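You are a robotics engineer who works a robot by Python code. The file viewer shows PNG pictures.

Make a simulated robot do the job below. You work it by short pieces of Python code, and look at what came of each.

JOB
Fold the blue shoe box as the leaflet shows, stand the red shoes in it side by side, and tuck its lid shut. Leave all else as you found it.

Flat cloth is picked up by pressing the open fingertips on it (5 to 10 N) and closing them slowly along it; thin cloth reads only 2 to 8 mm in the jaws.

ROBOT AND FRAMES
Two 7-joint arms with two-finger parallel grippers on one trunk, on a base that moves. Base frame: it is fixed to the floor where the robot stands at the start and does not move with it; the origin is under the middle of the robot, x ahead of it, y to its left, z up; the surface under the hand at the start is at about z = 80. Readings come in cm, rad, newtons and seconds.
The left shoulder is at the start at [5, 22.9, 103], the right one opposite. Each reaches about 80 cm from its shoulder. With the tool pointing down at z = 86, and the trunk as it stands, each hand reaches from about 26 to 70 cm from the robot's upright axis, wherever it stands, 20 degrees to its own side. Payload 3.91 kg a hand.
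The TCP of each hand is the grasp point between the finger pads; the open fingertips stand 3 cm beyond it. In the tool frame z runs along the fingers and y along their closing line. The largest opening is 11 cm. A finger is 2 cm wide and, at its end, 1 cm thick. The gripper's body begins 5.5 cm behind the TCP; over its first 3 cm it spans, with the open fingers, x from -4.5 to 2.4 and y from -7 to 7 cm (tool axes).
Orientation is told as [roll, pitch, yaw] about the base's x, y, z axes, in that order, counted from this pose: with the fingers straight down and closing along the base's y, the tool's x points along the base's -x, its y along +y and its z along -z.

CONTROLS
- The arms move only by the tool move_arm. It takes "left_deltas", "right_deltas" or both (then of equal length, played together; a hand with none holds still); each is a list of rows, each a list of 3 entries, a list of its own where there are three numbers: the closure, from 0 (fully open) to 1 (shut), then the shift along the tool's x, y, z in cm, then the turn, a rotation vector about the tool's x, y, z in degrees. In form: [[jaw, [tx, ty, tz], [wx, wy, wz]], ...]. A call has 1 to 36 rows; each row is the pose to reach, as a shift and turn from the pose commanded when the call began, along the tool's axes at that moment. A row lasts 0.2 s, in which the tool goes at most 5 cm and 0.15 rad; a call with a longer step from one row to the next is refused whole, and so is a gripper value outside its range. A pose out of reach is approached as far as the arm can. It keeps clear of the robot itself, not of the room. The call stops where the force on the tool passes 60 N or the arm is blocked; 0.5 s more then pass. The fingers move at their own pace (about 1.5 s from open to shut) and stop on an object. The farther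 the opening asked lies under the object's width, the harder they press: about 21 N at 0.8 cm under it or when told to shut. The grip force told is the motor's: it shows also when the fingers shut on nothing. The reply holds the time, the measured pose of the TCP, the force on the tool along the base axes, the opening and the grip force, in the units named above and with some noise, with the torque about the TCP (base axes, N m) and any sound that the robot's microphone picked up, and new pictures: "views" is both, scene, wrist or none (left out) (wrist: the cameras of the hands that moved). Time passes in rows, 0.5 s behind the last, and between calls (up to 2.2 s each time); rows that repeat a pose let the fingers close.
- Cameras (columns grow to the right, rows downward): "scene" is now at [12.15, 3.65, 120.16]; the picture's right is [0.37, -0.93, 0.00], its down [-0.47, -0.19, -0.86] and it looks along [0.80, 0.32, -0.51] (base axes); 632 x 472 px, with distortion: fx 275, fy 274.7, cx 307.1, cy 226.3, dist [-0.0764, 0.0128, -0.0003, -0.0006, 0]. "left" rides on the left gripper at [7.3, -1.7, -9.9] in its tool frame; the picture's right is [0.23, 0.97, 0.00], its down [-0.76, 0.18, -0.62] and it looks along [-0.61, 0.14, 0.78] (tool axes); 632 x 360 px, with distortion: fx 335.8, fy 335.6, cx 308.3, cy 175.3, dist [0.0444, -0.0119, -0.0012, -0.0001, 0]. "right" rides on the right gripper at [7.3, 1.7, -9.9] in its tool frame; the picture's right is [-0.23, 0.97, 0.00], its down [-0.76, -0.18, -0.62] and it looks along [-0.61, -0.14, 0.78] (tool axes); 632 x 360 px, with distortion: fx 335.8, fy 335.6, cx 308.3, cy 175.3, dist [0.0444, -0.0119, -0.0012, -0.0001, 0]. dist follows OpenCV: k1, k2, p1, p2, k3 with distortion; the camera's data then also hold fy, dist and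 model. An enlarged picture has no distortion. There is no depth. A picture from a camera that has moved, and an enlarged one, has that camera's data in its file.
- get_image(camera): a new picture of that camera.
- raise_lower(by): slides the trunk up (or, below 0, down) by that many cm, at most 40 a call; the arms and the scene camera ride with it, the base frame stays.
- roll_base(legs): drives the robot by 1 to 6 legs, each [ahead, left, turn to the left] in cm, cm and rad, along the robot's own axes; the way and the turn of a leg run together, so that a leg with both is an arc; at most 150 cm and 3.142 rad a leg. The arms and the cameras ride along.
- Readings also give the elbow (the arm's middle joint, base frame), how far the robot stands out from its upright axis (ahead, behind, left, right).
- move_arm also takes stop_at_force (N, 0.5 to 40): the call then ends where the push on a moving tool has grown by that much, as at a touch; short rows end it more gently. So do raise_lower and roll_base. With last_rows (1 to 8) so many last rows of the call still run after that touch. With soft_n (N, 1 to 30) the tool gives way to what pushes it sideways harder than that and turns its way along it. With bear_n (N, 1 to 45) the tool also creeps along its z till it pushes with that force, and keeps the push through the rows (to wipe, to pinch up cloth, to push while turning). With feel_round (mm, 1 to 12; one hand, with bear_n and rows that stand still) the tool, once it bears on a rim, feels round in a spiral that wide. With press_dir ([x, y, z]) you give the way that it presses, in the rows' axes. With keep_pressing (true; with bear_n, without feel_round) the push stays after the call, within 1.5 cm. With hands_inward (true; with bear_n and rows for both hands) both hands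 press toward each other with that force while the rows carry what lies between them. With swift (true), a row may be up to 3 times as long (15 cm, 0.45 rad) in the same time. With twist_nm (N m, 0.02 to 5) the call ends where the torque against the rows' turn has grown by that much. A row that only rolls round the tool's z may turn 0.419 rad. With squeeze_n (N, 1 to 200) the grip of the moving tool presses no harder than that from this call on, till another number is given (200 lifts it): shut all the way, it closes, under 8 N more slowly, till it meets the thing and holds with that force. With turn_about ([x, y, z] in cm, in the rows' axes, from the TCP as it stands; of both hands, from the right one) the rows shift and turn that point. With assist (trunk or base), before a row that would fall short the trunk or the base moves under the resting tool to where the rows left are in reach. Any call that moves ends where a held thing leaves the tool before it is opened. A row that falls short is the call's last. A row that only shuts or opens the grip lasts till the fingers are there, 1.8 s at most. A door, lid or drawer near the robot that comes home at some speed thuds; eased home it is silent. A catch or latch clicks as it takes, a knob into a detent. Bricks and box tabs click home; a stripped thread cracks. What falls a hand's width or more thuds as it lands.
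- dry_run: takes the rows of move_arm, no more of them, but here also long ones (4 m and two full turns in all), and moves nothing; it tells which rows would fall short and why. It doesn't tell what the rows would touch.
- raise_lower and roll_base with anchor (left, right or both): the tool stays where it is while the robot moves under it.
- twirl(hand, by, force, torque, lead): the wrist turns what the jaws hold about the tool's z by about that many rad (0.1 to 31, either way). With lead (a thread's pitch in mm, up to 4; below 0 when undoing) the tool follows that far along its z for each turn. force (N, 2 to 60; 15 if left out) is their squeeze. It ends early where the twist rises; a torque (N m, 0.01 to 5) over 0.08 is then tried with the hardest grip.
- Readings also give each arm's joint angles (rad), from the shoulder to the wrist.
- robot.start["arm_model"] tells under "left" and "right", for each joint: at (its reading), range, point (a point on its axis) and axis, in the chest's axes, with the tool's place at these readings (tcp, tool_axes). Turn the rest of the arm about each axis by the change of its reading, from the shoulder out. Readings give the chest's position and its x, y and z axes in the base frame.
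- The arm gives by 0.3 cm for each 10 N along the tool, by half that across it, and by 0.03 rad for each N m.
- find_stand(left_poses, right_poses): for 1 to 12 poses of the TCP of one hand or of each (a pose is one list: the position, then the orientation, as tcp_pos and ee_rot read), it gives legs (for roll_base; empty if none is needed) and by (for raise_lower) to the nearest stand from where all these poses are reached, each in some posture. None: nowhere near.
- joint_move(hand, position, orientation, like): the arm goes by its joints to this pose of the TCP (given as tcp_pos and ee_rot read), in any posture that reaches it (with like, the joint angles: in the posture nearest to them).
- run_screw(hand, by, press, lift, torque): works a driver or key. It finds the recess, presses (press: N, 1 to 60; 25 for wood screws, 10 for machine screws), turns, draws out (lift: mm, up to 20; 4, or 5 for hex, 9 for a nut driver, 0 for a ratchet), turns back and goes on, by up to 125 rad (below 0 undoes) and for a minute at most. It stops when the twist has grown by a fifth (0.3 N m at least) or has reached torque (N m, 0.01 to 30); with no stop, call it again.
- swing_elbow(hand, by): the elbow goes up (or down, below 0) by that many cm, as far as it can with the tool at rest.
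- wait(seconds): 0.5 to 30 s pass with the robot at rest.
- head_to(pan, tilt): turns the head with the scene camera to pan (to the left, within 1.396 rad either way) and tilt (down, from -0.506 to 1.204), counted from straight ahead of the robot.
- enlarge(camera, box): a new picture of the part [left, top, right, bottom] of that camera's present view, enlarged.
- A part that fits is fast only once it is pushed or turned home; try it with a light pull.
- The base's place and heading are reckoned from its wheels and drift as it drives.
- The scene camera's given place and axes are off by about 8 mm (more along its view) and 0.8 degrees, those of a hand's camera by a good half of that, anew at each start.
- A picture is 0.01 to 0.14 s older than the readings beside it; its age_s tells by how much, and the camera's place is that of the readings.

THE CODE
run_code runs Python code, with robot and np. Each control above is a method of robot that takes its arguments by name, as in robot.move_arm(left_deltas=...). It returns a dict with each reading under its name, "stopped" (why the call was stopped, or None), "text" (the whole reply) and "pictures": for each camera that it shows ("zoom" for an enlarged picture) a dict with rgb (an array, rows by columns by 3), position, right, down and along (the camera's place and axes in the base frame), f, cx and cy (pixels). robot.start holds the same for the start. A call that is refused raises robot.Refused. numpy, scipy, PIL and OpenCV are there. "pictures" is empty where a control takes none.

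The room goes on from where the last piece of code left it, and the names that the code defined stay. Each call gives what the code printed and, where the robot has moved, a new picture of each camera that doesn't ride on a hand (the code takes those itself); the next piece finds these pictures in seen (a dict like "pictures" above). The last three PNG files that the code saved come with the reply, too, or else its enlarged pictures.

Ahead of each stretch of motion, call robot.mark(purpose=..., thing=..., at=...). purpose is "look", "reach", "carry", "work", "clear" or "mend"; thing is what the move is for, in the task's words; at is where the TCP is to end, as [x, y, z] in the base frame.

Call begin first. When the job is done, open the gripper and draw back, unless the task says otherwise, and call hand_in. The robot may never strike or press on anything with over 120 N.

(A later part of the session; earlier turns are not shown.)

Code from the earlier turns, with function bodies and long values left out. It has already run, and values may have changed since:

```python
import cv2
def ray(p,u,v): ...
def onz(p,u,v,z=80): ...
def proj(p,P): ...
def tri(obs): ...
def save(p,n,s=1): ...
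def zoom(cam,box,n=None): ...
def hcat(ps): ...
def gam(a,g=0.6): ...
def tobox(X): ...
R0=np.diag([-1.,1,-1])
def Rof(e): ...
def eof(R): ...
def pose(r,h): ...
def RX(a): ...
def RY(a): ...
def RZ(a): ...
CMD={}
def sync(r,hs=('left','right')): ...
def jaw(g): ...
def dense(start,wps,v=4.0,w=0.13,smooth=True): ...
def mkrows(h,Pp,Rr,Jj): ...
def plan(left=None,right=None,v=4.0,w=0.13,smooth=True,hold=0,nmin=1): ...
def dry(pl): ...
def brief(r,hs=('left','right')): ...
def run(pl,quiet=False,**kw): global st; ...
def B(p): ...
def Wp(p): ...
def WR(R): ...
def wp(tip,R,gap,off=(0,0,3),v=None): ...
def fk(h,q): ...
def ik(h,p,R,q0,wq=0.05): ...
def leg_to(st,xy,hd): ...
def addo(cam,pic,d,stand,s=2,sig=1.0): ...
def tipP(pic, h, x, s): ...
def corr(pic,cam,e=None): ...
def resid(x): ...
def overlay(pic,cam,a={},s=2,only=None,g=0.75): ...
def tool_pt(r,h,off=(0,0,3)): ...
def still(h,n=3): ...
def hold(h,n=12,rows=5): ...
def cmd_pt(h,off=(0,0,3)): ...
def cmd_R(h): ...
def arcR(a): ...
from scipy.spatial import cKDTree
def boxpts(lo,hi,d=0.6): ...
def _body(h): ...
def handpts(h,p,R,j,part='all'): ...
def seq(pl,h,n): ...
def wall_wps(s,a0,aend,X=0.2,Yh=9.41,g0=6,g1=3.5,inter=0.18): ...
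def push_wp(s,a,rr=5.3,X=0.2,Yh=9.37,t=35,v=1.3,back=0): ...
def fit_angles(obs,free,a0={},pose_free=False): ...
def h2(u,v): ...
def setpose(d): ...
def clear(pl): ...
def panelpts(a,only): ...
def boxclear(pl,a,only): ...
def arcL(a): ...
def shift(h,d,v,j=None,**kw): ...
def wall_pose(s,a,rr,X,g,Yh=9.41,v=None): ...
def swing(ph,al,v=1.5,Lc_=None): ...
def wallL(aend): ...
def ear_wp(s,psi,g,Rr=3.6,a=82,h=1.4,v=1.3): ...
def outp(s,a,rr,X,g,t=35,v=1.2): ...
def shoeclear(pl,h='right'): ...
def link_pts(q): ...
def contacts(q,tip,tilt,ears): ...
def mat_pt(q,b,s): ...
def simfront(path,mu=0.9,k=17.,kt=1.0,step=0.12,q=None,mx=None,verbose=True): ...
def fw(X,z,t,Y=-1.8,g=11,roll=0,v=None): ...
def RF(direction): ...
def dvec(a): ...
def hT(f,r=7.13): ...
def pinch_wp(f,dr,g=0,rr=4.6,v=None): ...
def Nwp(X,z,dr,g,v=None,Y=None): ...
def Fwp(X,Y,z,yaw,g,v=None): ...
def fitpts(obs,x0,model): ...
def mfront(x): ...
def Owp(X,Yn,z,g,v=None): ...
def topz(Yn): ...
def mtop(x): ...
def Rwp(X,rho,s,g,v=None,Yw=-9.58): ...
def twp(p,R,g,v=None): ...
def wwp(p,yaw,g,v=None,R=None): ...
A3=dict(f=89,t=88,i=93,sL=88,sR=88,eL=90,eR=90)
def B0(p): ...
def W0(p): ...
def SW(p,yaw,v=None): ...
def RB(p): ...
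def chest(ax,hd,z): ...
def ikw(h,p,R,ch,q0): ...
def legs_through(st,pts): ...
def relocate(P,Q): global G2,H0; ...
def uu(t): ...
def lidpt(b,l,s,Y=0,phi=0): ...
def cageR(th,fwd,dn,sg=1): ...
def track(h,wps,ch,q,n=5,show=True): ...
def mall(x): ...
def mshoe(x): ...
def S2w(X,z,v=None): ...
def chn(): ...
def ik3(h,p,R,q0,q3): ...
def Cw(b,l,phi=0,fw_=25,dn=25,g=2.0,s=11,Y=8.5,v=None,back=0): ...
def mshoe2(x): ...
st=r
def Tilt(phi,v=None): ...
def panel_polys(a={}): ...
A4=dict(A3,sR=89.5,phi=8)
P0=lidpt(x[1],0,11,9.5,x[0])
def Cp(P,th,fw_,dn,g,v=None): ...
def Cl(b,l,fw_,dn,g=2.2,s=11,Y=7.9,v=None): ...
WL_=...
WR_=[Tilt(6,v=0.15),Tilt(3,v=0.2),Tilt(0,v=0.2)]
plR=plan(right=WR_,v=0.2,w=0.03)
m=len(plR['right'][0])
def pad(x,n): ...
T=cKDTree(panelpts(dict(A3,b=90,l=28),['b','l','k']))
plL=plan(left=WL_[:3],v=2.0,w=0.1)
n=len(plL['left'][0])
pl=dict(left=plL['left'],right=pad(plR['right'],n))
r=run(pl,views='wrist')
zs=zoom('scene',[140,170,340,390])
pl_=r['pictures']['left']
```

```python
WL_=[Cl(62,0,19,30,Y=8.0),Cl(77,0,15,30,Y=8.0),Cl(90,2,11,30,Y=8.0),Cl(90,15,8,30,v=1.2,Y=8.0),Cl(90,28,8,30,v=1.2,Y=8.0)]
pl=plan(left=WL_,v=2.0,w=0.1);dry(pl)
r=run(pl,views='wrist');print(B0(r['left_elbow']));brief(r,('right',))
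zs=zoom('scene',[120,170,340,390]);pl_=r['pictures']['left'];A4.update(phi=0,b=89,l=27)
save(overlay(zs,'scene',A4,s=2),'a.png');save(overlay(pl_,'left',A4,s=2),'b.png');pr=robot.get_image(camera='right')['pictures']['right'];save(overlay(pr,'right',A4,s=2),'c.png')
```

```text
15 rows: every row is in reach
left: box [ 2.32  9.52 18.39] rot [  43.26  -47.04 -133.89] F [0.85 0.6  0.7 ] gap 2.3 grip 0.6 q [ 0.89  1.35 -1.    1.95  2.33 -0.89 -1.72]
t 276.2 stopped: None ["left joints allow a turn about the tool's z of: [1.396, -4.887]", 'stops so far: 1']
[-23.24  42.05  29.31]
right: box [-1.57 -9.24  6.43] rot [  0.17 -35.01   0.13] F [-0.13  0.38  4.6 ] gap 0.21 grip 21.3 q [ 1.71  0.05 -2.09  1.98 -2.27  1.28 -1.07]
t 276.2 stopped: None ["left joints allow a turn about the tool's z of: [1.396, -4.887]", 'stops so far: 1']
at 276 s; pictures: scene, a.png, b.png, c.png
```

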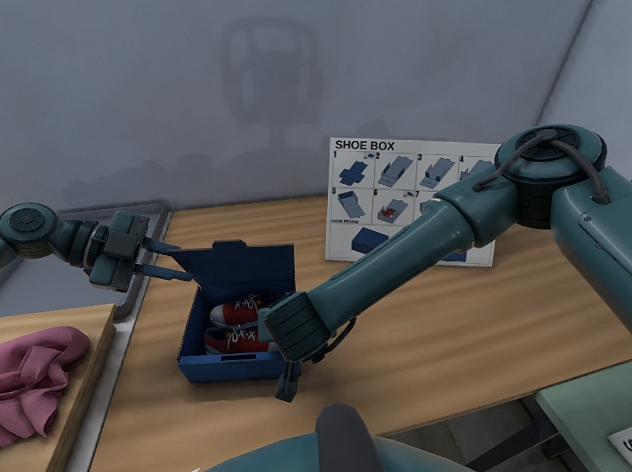

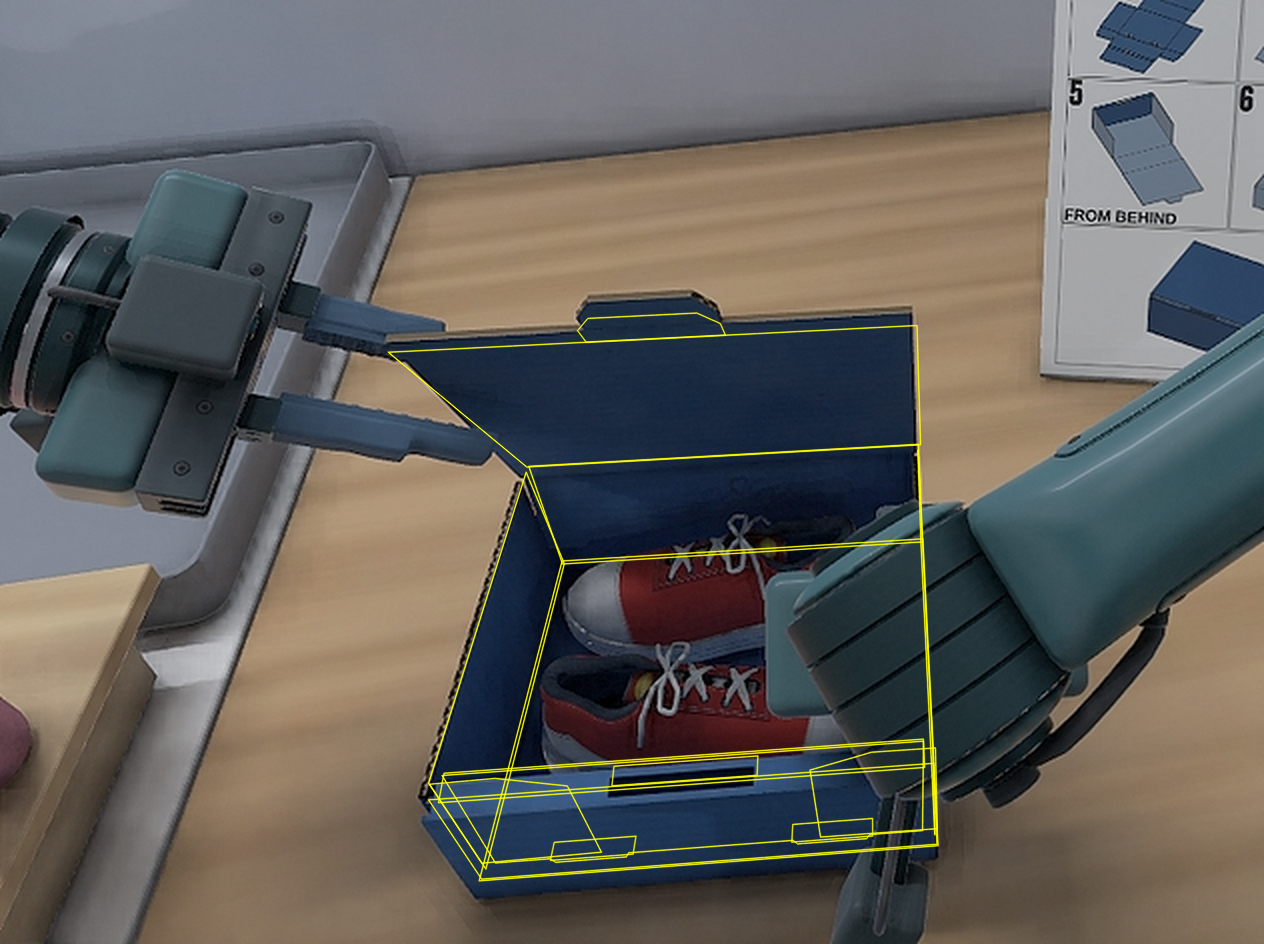

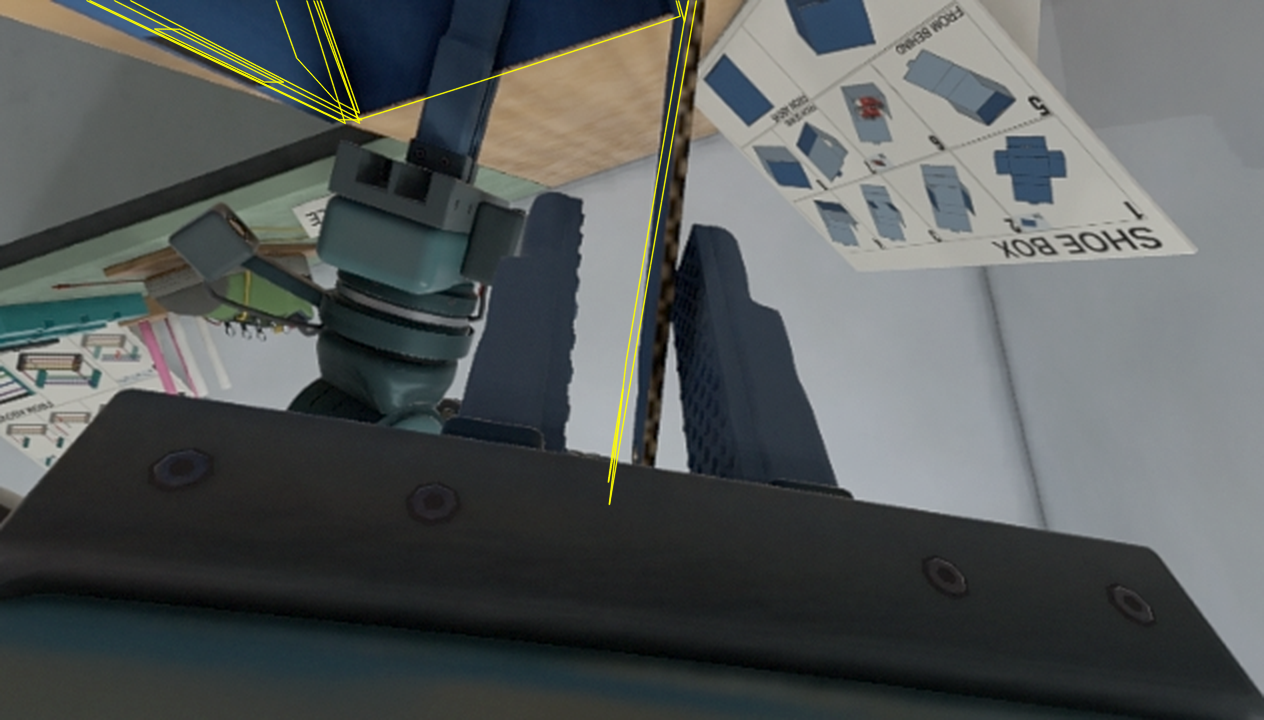

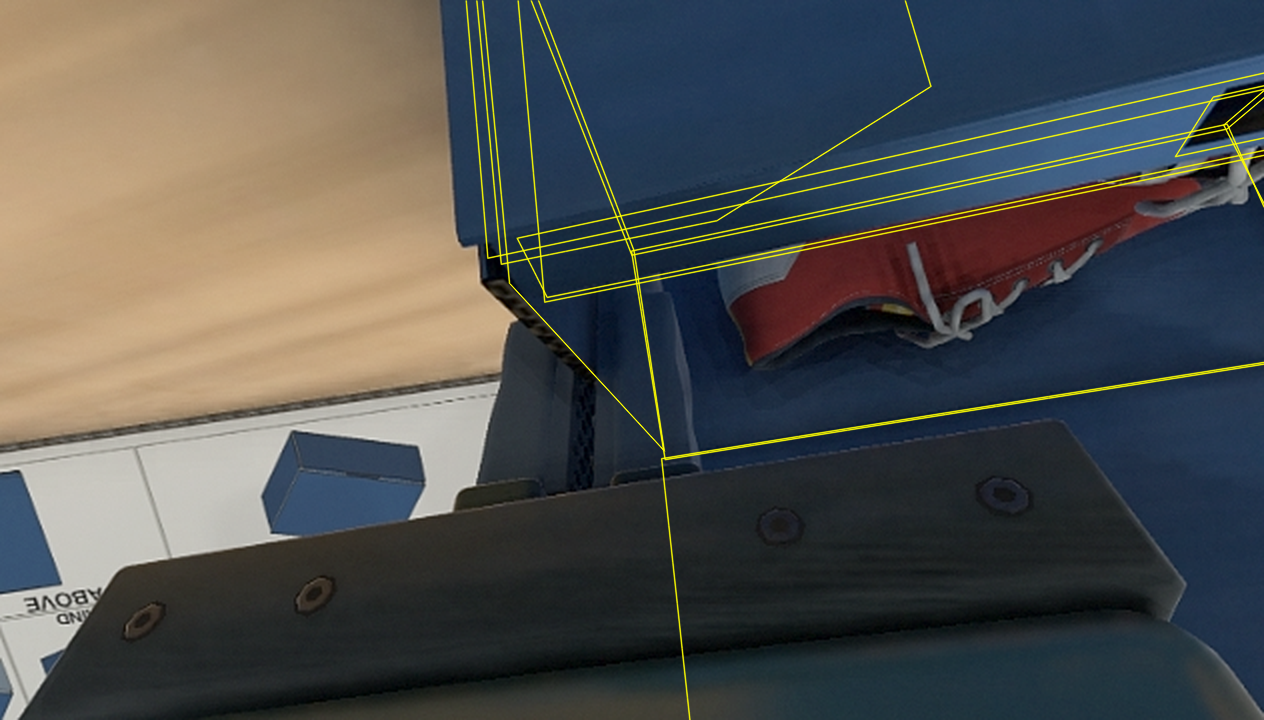

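```python
def tabR(ang,beta,sg=1):
    d=uu(ang);Yv=np.array([0,1.,0]);cb,sb=np.cos(np.radians(beta)),np.sin(np.radians(beta))
    a=Yv*cb-d*sb;x=sg*(d*cb+Yv*sb);return np.array([x,np.cross(a,x),a]).T
def Tb(K,ang,g,beta=30,sg=1,r0=1.7,y0=-0.4,back=0,v=None,nofs=0):
    return wp(np.array([K[0],y0,K[2]])+r0*uu(ang)+nofs*uu(ang+90),tabR(ang,beta,sg),g,off=(0,0,3+back),v=v)
K=lidpt(80,20,15.4);print(K)
sync(st);CMD['left'][2]=jaw(2.2);CMD['right'][2]=jaw(0.2)
pW=B(CMD['right'][0]);RW=cmd_R('right')
for sg in (1,-1):
    print('sg',sg)
    W_=[twp(pW,RW,0),twp(pW-6*RW[:,2],RW,2),Tb(K,100,2.5,sg=sg,back=5),Tb(K,100,0,sg=sg),Tb(K,140,0,sg=sg),Tb(K,180,0,sg=sg),Tb(K,225,0,sg=sg)]
    track('right',W_,(np.array(st['chest position']),RZ(np.degrees(st['robot x, y, heading'][2]))),st['right_joint angles'])
    T=cKDTree(panelpts(dict(A3,b=80,l=20),['sR','sL','f','t','b','l']))
    for ang in (100,160,200,215,225,230):
        w_=Tb(K,ang,0.25,sg=sg);print(ang,'body',round(T.query(handpts('right',*w_,part='body'))[0].min(),1),'all',round(T.query(handpts('right',*w_))[0].min(),2),'low',round(handpts('right',*w_)[:,2].min()-79.95,1))
```

```text
[ 6.48  0.   22.6 ]
sg 1
   [ 1.8   0.06 -1.99  2.12 -2.16  1.38 -1.03] 0.0 [-15. -37.  40.] [-20. -10.  27.]
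   [ 1.47  0.52 -1.32  1.68 -1.15  0.82 -0.76] 0.0 [-21. -49.  31.] [ -2. -27.  38.]
   [ 1.45  0.4  -1.37  1.62 -1.22  0.75 -0.73] 0.0 [-19. -46.  31.] [ -1. -23.  35.]
   [ 1.34  0.5  -1.42  1.93 -2.11  0.47 -0.56] 0.0 [-21. -49.  28.] [ -8. -22.  31.]
   [ 0.91  0.48 -1.22  1.98 -2.86  0.3  -0.84] 0.0 [-25. -47.  17.] [-11. -21.  23.]
   [ 0.72  0.39 -1.16  1.69 -2.86 -0.32 -1.72] 0.0 [-28. -44.  12.] [ -8. -22.  14.]
100 body 2.8 all 0.76 low 23.2
160 body 2.8 all 0.74 low 19.0
200 body 2.4 all 0.57 low 13.0
215 body 1.2 all 0.21 low 10.0
225 body 0.2 all 0.08 low 8.3
230 body 0.1 all 0.09 low 7.6
sg -1
   [ 1.8   0.06 -1.99  2.12 -2.16  1.38 -1.03] 0.0 [-15. -37.  40.] [-20. -10.  27.]
   [ 2.23  0.32 -2.35  1.68 -2.67 -0.54 -1.91] 0.0 [-23. -44.  51.] [ -2. -27.  38.]
   [ 2.13  0.22 -2.3   1.62 -2.64 -0.46 -1.93] 0.0 [-20. -41.  49.] [ -1. -23.  35.]
   [ 1.79  0.46 -1.92  1.93 -2.86  0.18 -2.63] 0.0 [-20. -48.  39.] [ -8. -22.  31.]
   [ 1.84  0.41 -1.92  2.01 -2.86  0.41 -3.  ] 8.2 [-20. -47.  41.] [-11. -21.  23.]
   [ 2.36 -0.4  -2.37  2.09 -2.86  1.41 -2.5 ] 17.4 [-22. -22.  53.] [ -8. -22.  14.]
100 body 3.8 all 0.76 low 20.8
160 body 3.8 all 0.74 low 18.7
200 body 2.8 all 0.57 low 13.0
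215 body 1.2 all 0.21 low 10.0
225 body 0.2 all 0.08 low 8.3
230 body 0.1 all 0.09 low 7.6
at 276 s; pictures: none, as the robot has not moved
```

```python
ch=(np.array(st['chest position']),RZ(np.degrees(st['robot x, y, heading'][2])))
def bl(th): l=13+0.375*(th-58);return th-l,l
for beta,y0,r0 in ((90,0,0.9),(70,0,1.2),(55,0,1.45)):
  for thE in (85,70):
    print('beta',beta,'thE',thE)
    W_=[twp(pW,RW,0),twp(pW-6*RW[:,2],RW,2)]
    K0=lidpt(89,26,15.4)
    W_+=[Tb(K0,115,2.5,beta,1,r0,y0,back=4),Tb(K0,115,0.2,beta,1,r0,y0)]
    for s in (0.33,0.66,1):
        th=115+(thE-115)*s;b_,l_=bl(th);b_=min(89,b_+10*(1-s));l_=th-b_;W_.append(Tb(lidpt(b_,l_,15.4),th+122*s,0.2,beta,1,r0,y0))
    q=track('right',W_,ch,st['right_joint angles'],show=False);print('  ',q.round(2))
    T=cKDTree(panelpts(dict(A3,b=b_,l=l_),['sR','sL','f','t','b','l']));w_=W_[-1]
    print('   body',round(T.query(handpts('right',*w_,part='body'))[0].min(),1),'all',round(T.query(handpts('right',*w_))[0].min(),2),'wrist',B(w_[0]-19*w_[1][:,2]).round(0))
    sv=CMD['right'];rows=mkrows('right',np.array([w[0] for w in W_[1:]]),np.array([w[1] for w in W_[1:]]),np.array([w[2] for w in W_[1:]]))
    print('   ',robot.dry_run(right_deltas=rows)['text'])
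```

```text
beta 90 thE 85
   [ 1.84 -0.4  -2.38  1.58 -2.86  1.81  0.87]
   body 0.1 all 0.1 wrist [-8.  0. 12.]
    right hand would fall short: row 6 (row 6: joint 2, 5 at its end (1 is at the shoulder); short by 2.6 cm and 0.314 rad; the last pose is in reach with the trunk moved by -10.0 cm; with assist the robot looks for a place from which the rows are in reach)
beta 90 thE 70
   [ 1.78 -0.4  -2.38  1.4  -2.86  1.58  0.82]
   body 3.4 all 0.1 wrist [-5.  0. 16.]
    right hand would fall short: row 6 (row 6: joint 2, 5 at its end (1 is at the shoulder); short by 0.8 cm and 0.052 rad; another posture of the arm reaches the last pose; with assist the robot looks for a place from which the rows are in reach)
beta 70 thE 85
   [ 2.02 -0.4  -2.45  1.75 -2.86  1.63  0.94]
   body 0.1 all 0.07 wrist [-7. -8. 12.]
    right hand would fall short: row 6 (row 6: the arm would meet the robot's body; short by 4.6 cm and 0.559 rad; another posture of the arm reaches the last pose; with assist the robot looks for a place from which the rows are in reach)
beta 70 thE 70
   [ 2.   -0.4  -2.51  1.59 -2.86  1.36  1.01]
   body 3.6 all 0.06 wrist [-4. -8. 16.]
    right hand would fall short: row 6 (row 6: the arm would meet the robot's body; short by 4.5 cm and 0.349 rad; another posture of the arm reaches the last pose; with assist the robot looks for a place from which the rows are in reach)
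beta 55 thE 85
   [ 2.14 -0.4  -2.47  1.83 -2.86  1.47  0.94]
   body 1.3 all 0.17 wrist [ -5. -13.  13.]
    right hand would fall short: row 5, 6 (row 5: joint 5 at its end (1 is at the shoulder); short by 2.3 cm and 0.367 rad; another posture of the arm reaches the last pose; with assist the robot looks for a place from which the rows are in reach)
beta 55 thE 70
   [ 0.35 -0.2  -0.55  1.58 -2.68  0.27 -2.1 ]
   body 3.1 all 0.16 wrist [ -1. -13.  16.]
    every row is in reach
at 276 s; pictures: scene
```

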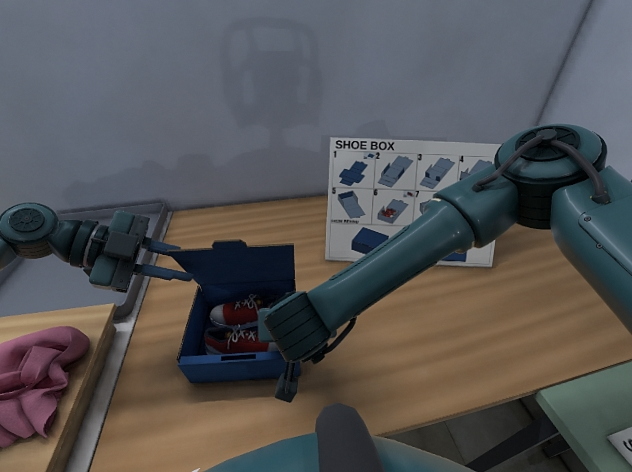

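```python
def Tf(K,ang,g,r0=1.0,back=0,v=None,Y=0): return Tb(K,ang,g,90,1,r0,Y,back,v)
K0=lidpt(89,26,15.4);print(K0)
WR_=[twp(pW,RW,2.2,v=0.3),twp(pW-5*RW[:,2],RW,2.4,v=1.8),twp((-10,-7.5,20),RY(-33)@RZ(-35)@R0,2.8),twp((-6.5,-2,29),RY(-27)@RZ(-78)@R0,3),Tf(K0,115,3,back=3.6,v=2.0)]
pl=plan(right=WR_,v=3,w=0.12);dry(pl);clear(pl);boxclear(pl,dict(A3,b=89,l=26,sR=89.5),['sR','f','t']);boxclear(pl,dict(A3,b=89,l=26),['b','l','k'])
for p_,R_,j_ in seq(pl,'right',0)[:5]: print(B(p_),11*(1-j_))
```

```text
[ 1.49  0.   21.5 ]
19 rows: every row is in reach
hand-hand [12.  12.  12.  12.3 12.7 13.6 14.5 14.7 14.6 14.3 14.  13.7 13.7 13.7 13.6 13.3 12.4 11.2  9.8] 
lowest L,R [13.61  3.39] left to neighbour 4.9
right to ['sR', 'f', 't'] [ 0.6  1.   1.   1.1  1.5  2.9  4.6  6.4  8.1  9.7 11.4 13.1 14.7 16.1 17.1 17.6 17.7 17.7 17.7]
right to ['b', 'l', 'k'] [5.8 5.8 6.2 6.5 6.7 7.5 8.6 8.9 8.7 8.3 7.8 7.2 6.5 6.1 5.8 5.4 4.6 3.7 2.8]
[-1.57 -9.24  6.43] 1.5706145169396242
[-1.75 -9.25  6.68] 2.2373206226848295
[-2.76 -9.29  8.07] 2.3063305843768944
[-4.05 -9.29  9.93] 2.3753405460689594
[-5.14 -9.19 11.57] 2.4481764406692674
at 276 s; pictures: scene
```

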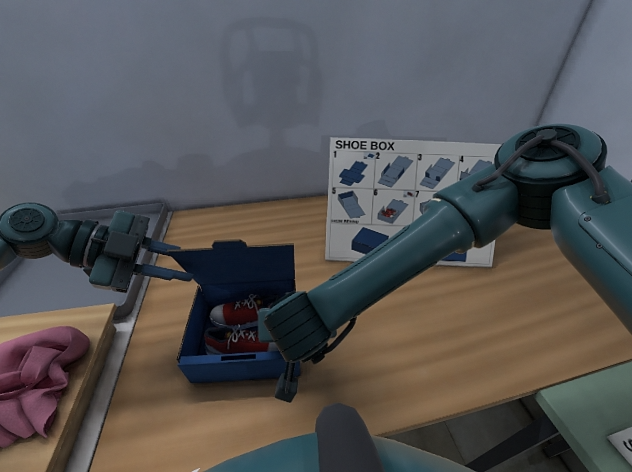

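```python
robot.mark(purpose='reach',thing='tuck tab of the blue shoe box',at=Tf(K0,115,0)[0].tolist())
r=run(shift('right',(0,0,0),1,j=jaw(2.2),hold=1))
if r['right_finger_gap']>1.6:
    sync(st,('right',));pW=B(CMD['right'][0]);RW=cmd_R('right')
    WR_=[twp(pW-5*RW[:,2],RW,2.4,v=1.8)]+WR_[2:]
    pl=plan(right=WR_,v=3,w=0.12);r=run(pl,views='wrist');brief(r,('left',))
    zs=zoom('scene',[120,170,340,390]);pr=r['pictures']['right'];pl_=robot.get_image(camera='left')['pictures']['left'];A4.update(b=89,l=26)
    save(overlay(zs,'scene',A4,s=2),'a.png');save(overlay(pl_,'left',A4,s=2),'b.png');save(overlay(pr,'right',A4,s=2),'c.png')
```

```text
right: box [-1.5  -9.39  6.27] rot [  0.23 -34.95  -0.33] F [ 0.6  -0.85  0.4 ] gap 2.26 grip 0.1 q [ 1.71  0.05 -2.09  1.97 -2.27  1.28 -1.06]
t 277.4 stopped: None ["right joints allow a turn about the tool's z of: [4.712, -2.269]", 'stops so far: 1']
right: box [-1.78  0.13 28.38] rot [ 25.04  -0.4  -89.6 ] F [-0.19 -0.7   0.1 ] gap 3.03 grip 0.0 q [ 1.85 -0.11 -1.44  1.61 -1.72  1.69  0.04]
t 281.3 stopped: None ["right joints allow a turn about the tool's z of: [2.967, -2.967]", 'stops so far: 1']
left: box [ 2.34  9.49 18.38] rot [  43.03  -47.21 -133.72] F [ 0.76 -0.06 -0.5 ] gap 2.3 grip 0.0 q [ 0.89  1.35 -1.    1.94  2.32 -0.89 -1.72]
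t 281.3 stopped: None ["right joints allow a turn about the tool's z of: [2.967, -2.967]", 'stops so far: 1']
at 281 s; pictures: scene, a.png, b.png, c.png
```

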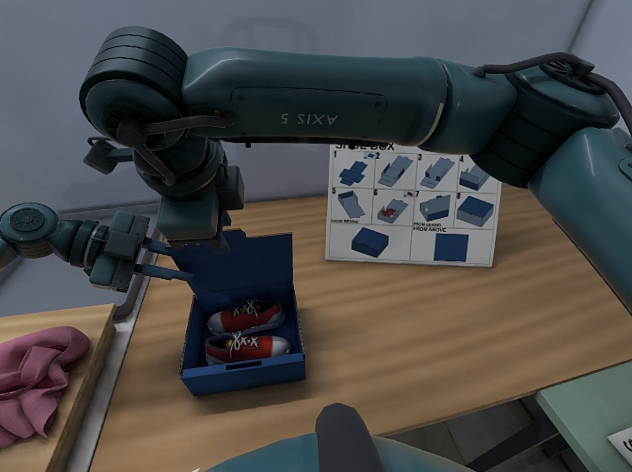

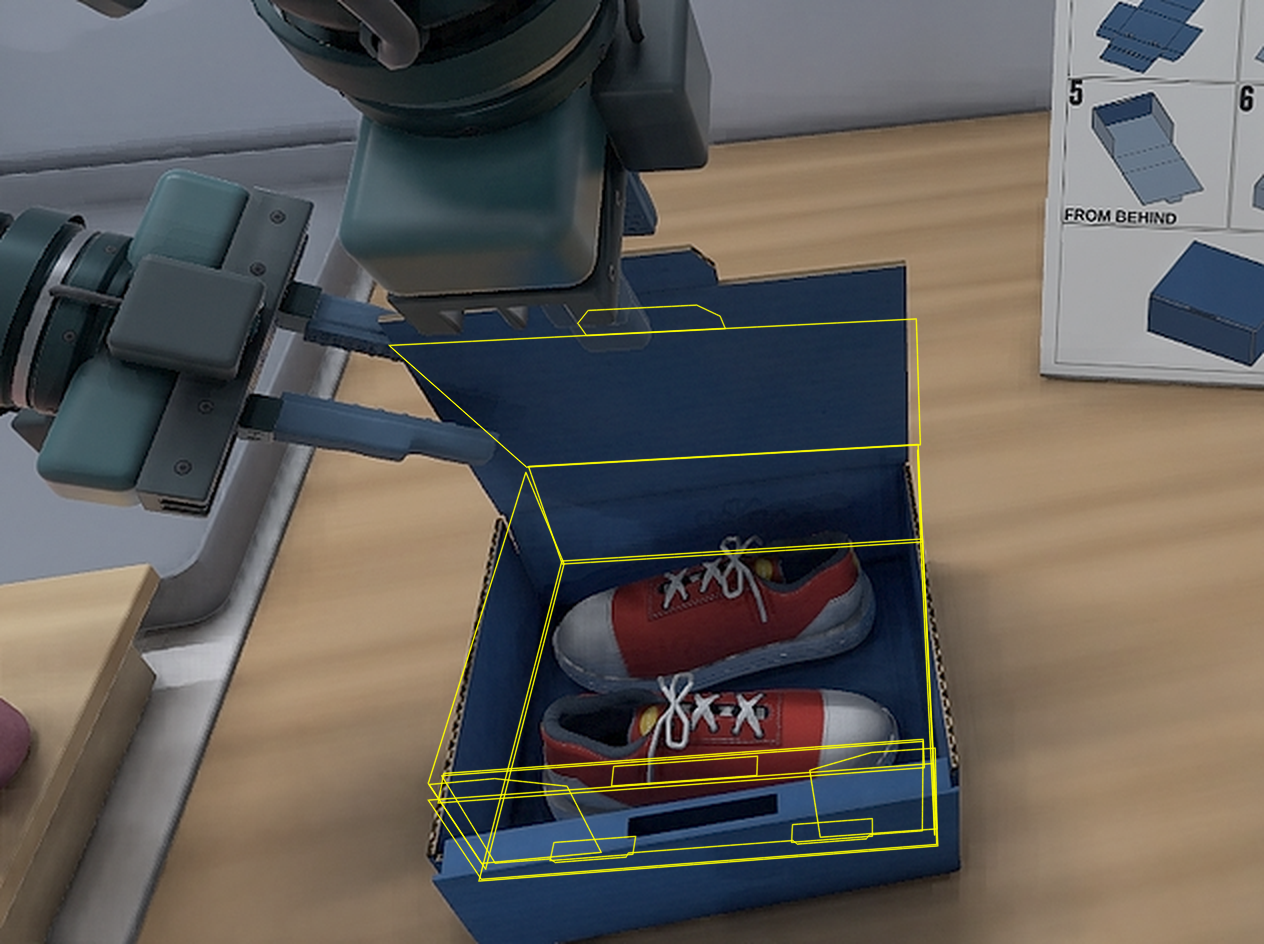

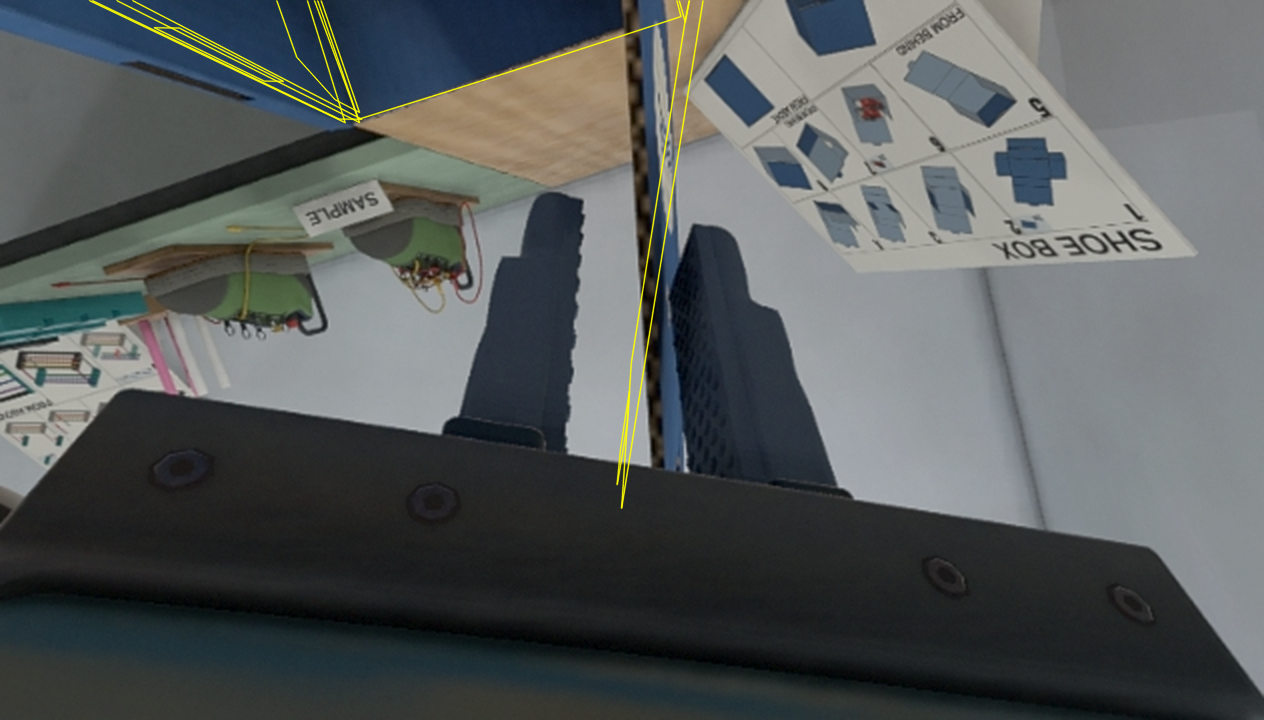

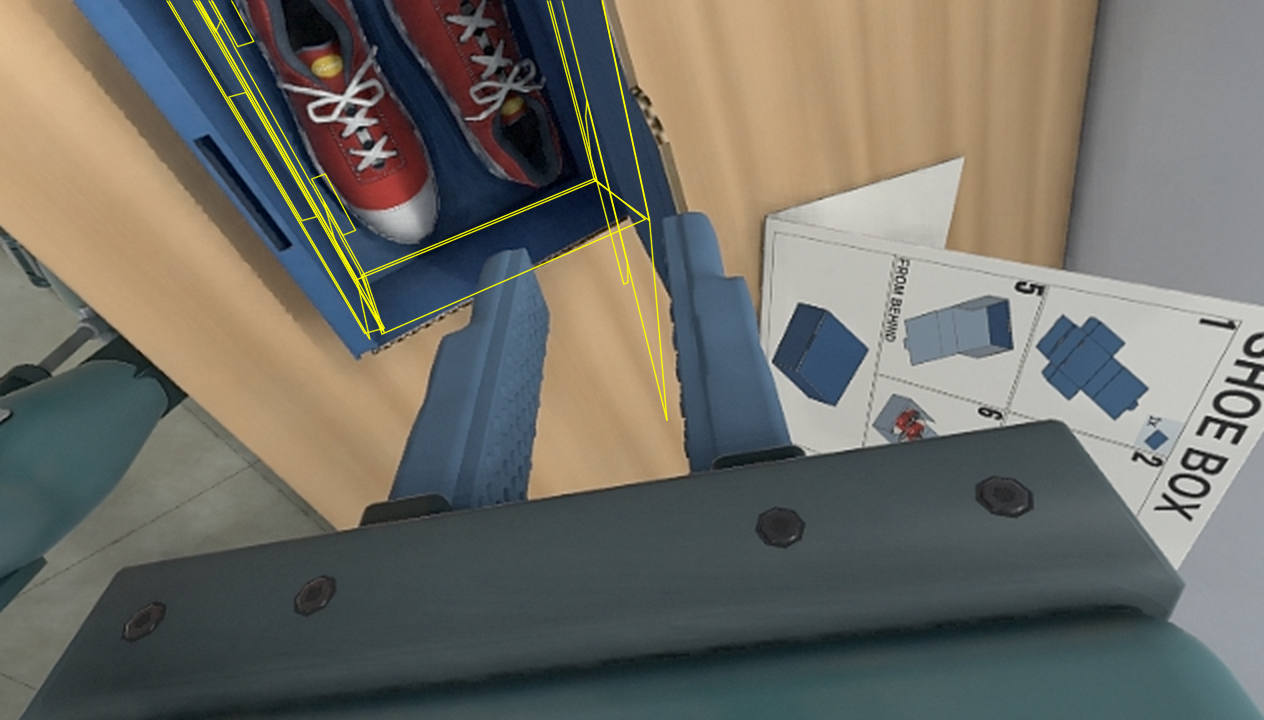

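```python
def mlid(x):
    """x: dx,dy,yaw,b,l,k"""
    M=mtop([0,0,0,88.05,75.4]);b,l,k=x[3:6];n=uu(b+l+90)*.125;K=lidpt(b,l,15.4)
    M.update(wl=np.array([7.76,9.5,7.3]),wr=np.array([7.76,-9.45,7.3]),hl=lidpt(b,l,0,9.5),hr=lidpt(b,l,0,-9.5))
    for nm,s in (('i',1),('o',-1),('m',0)):
        n2=uu(b+l+k+90)*.125*s
        M.update({'Ll'+nm:K+[0,9.5,0]+n*s,'Lr'+nm:K+[0,-9.5,0]+n*s,'Kl'+nm:K+[0,2.5,0]+n*s,'Kr'+nm:K+[0,-2.5,0]+n*s,'Tl'+nm:K+2.16*uu(b+l+k)+[0,1.87,0]+n2,'Tr'+nm:K+2.16*uu(b+l+k)+[0,-1.87,0]+n2})
    return {k_:RZ(x[2])@v+[x[0],x[1],0] for k_,v in M.items()}
obs=[(zs,'scene',k,h2(*uv)) for k,uv in dict(tl=(432,881),tr=(958,790),br=(960,869),il=(445,839),ir=(947,757),s1=(629,836),s2=(628,818),s3=(777,812),s4=(776,794),wl=(501,517),wr=(908,463),Lri=(905,266),Lli=(381,322),Kri=(718,283),Tri=(691,251)).items()]
obs+=[(pr,'right',k,h2(*uv)) for k,uv in dict(s1=(196,142),s2=(208,135),s3=(277,252),s4=(292,246),tr=(358,358),Klm=(636,90),Tlm=(664,142)).items()]
x,e=fitpts(obs,[-2,0,4,85,20],lambda x:mlid(list(x)+[0]));print(x,e)
setpose(x[:3]);A4.update(b=x[3],l=x[4]);brief(st)
save(overlay(zs,'scene',A4,s=2),'a.png');save(overlay(pl_,'left',A4,s=2),'b.png');save(overlay(pr,'right',A4,s=2),'c.png')
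```

```text
[-1.75 -0.21  5.38 89.4  13.94] [ 0.5 -1.4  0.6 -0.4 -0.2 -0.1  0.5  0.8 -0.7  0.6 -0.9  0.2 -0.3 -1.1  0.7 -0.5  0.7 -1.5  0.8  0.3 -0.2  0.9  0.6 -0.5 -1.2 -0.4  0.5  0.9  0.9 -0.4 -2.9
 -1.  -0.9 -0.5  1.   0.8  0.6  1.2 -0.3  1.6 -0.5 -1.1 -0.1 -0.1]
box at [66.25 10.2  79.95] -13.307166870831287
left: box [ 4.98  9.27 18.38] rot [  43.03  -47.21 -139.1 ] F [ 0.75 -0.13 -0.5 ] gap 2.3 grip 0.0 q [ 0.89  1.35 -1.    1.94  2.32 -0.89 -1.72]
right: box [ 0.01  0.34 28.38] rot [ 25.04  -0.4  -94.98] F [-0.25 -0.68  0.1 ] gap 3.03 grip 0.0 q [ 1.85 -0.11 -1.44  1.61 -1.72  1.69  0.04]
t 281.3 stopped: None ["right joints allow a turn about the tool's z of: [2.967, -2.967]", 'stops so far: 1']
at 281 s; pictures: a.png, b.png, c.png
```

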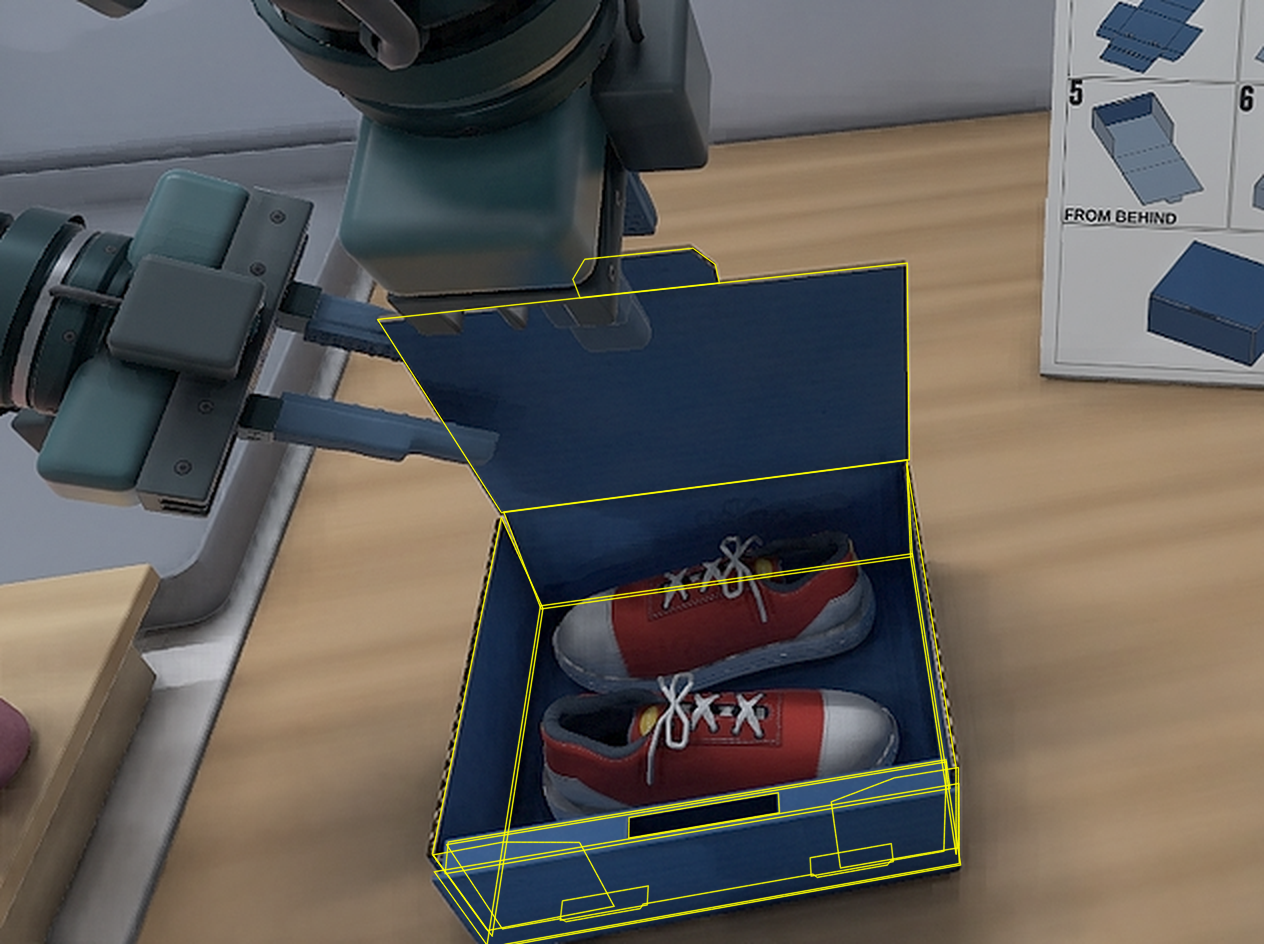

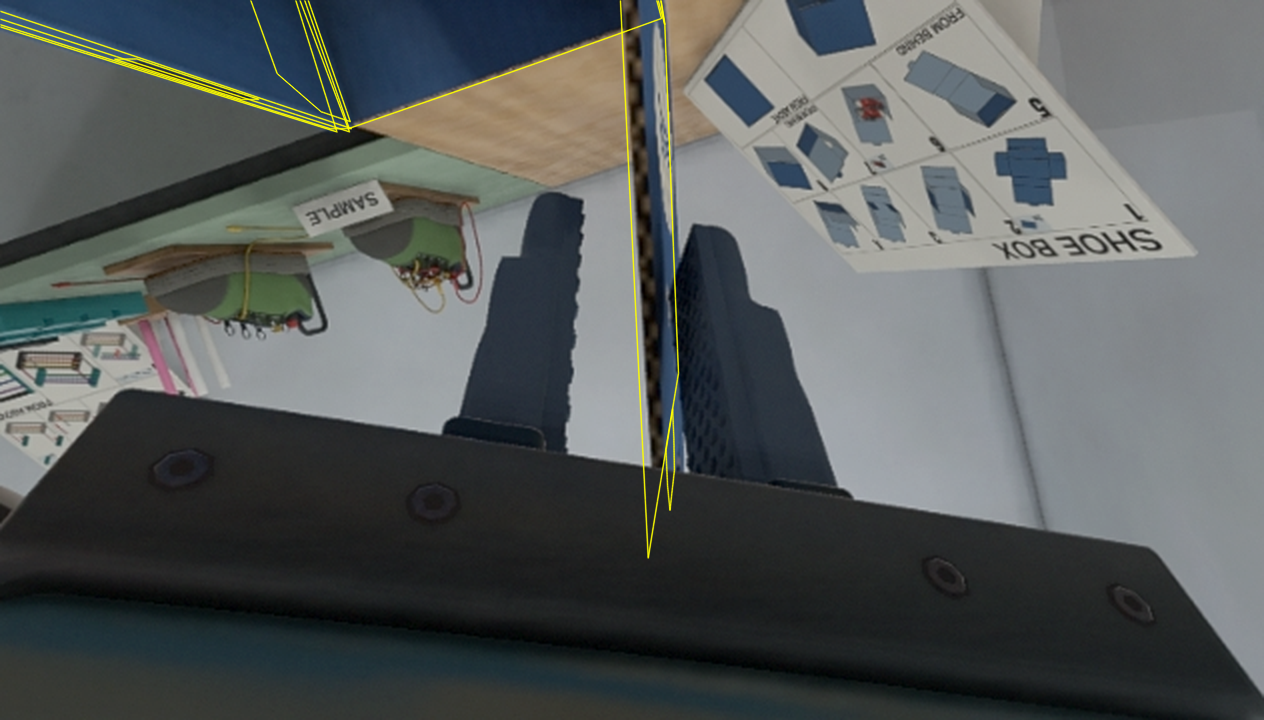

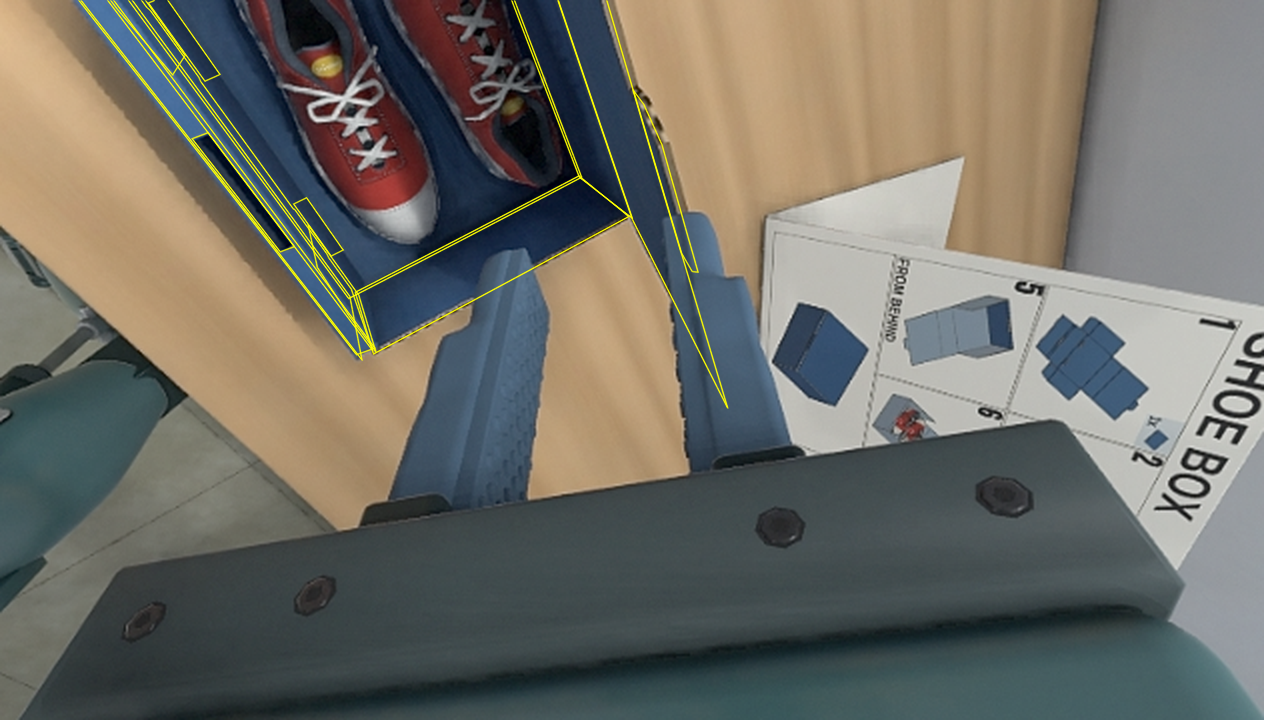

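```python
sync(st);CMD['left'][2]=jaw(2.2);CMD['right'][2]=jaw(3.0)
K0=lidpt(89.4,13.9,15.4);print(K0)
pl=plan(right=[Tf(K0,107,2.8,back=2.3),Tf(K0,104,1.6,back=0,v=0.9)],v=1.5,w=0.08);dry(pl);clear(pl);boxclear(pl,A4,['l','k'])
r=run(pl,views='wrist')
print(tool_pt(r,'right')-K0)
pr=r['pictures']['right'];z1=zoom('right',[230,40,400,200]);save(gam(z1['rgb'],0.7),'a.png',2)
```

```text
[ 4.4   0.   22.53]
5 rows: every row is in reach
hand-hand [9.3 9.1 8.8 8.  7.1] 
lowest L,R [13.6  23.07] left to neighbour 4.9
right to ['l', 'k'] [1.6 1.7 1.3 0.8 0.7]
right: box [ 3.45 -0.08 26.4 ] rot [ 14.32   0.   -90.05] F [-0.39 -0.5  -0.5 ] gap 1.57 grip 0.1 q [ 1.77 -0.11 -1.44  1.4  -1.63  1.66 -0.24]
t 282.8 stopped: None ["right joints allow a turn about the tool's z of: [3.142, -2.618]", 'stops so far: 1']
[-0.21 -0.08  0.96]
at 283 s; pictures: scene, a.png
```

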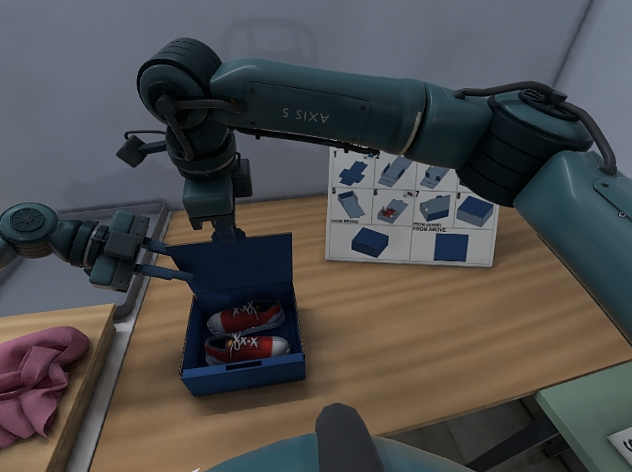

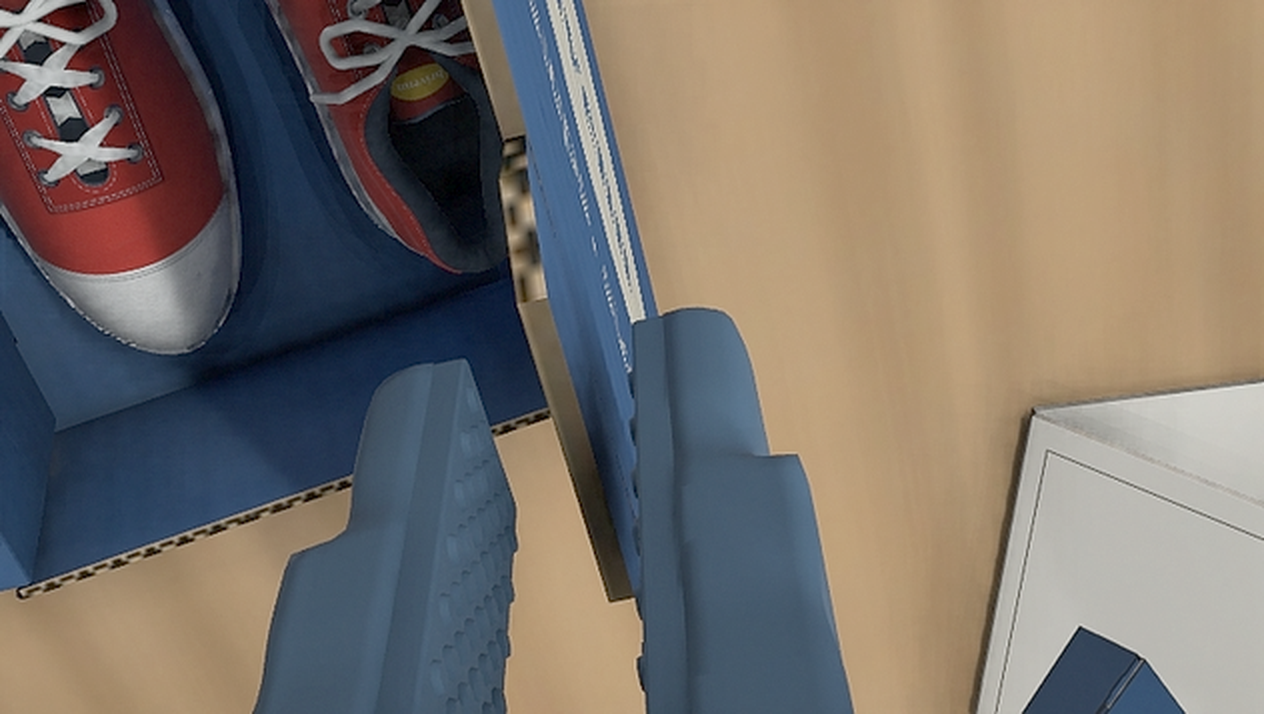

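```python
def mt(x):
    K=np.array([x[0],x[1],x[2]]);d=uu(103.3);return dict(Kl=K+[0,2.5,0],Tl=K+2.16*d+[0,1.87,0],Tr=K+2.16*d+[0,-1.87,0])
xk,e=fitpts([(z1,'right','Kl',h2(514,140)),(z1,'right','Tl',h2(537,300)),(z1,'right','Tr',h2(622,599))],K0,mt);print(xk,e,K0)
def twist(thE=62,kE=124,n=4):
    WR_=[];WL_=[]
    for s in np.linspace(0,1,n+1)[1:]:
        th=103.3+(thE-103.3)*s;l_=13.9-2*s;b_=th-l_
        WR_.append(Tf(lidpt(b_,l_,15.4),th+kE*s,0,r0=1.0));WL_.append(Cl(b_,l_,8+12*s,30,g=2.2+1.6*min(1,3*s),Y=8.0))
    return WR_,WL_
WR_,WL_=twist()
sv=CMD['right'][2];CMD['right'][2]=1.0
pl=plan(left=WL_,right=WR_,v=2,w=0.09);dry(pl);clear(pl);CMD['right'][2]=sv
```

```text
[ 4.7  -0.08 22.11] [ 2.9  1.3 -2.3 -2.1 -0.5  1. ] [ 4.4   0.   22.53]
16 rows: right hand would fall short: row 16 (row 16: joint 2, 5 at its end (1 is at the shoulder); short by 0.3 cm and 0.017 rad; another posture of the arm reaches the last pose; with assist the robot looks for a place from which the rows are in reach)
hand-hand [6.9 6.8 6.7 6.7 6.7 6.3 5.6 5.1 4.6 3.8 3.5 3.7 3.9 3.7 3.6 3.7] 
lowest L,R [13.03 11.72] left to neighbour 3.3
at 283 s; pictures: scene
```

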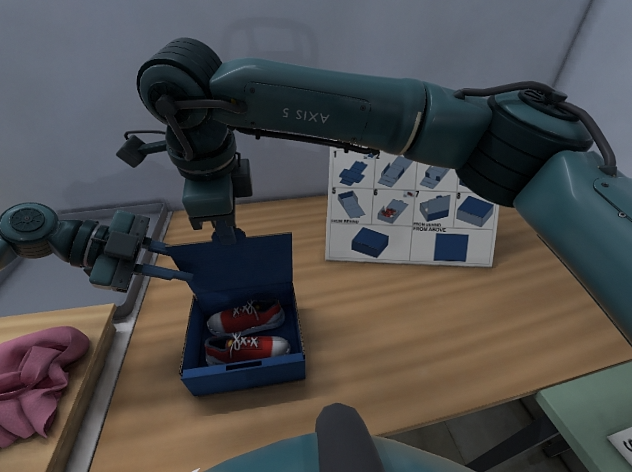

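```python
z2=zoom('scene',[200,215,260,260]);im=overlay(z2,'scene',A4,s=2,only=['k','l'],g=0.6);q_=corr(z2,'scene');p_,R_=pose(st,'right')
for o in ((-1,-.785,3),(1,-.785,3),(-1,-1.785,3),(1,-1.785,3),(-1,.785,3)):
    uv=(proj(q_,p_+R_@np.array(o))[0]+.5)*2-.5;cv2.circle(im,tuple(uv.astype(int)),4,(255,0,0),-1)
save(im,'a.png')
```

```text
at 283 s; pictures: a.png
```

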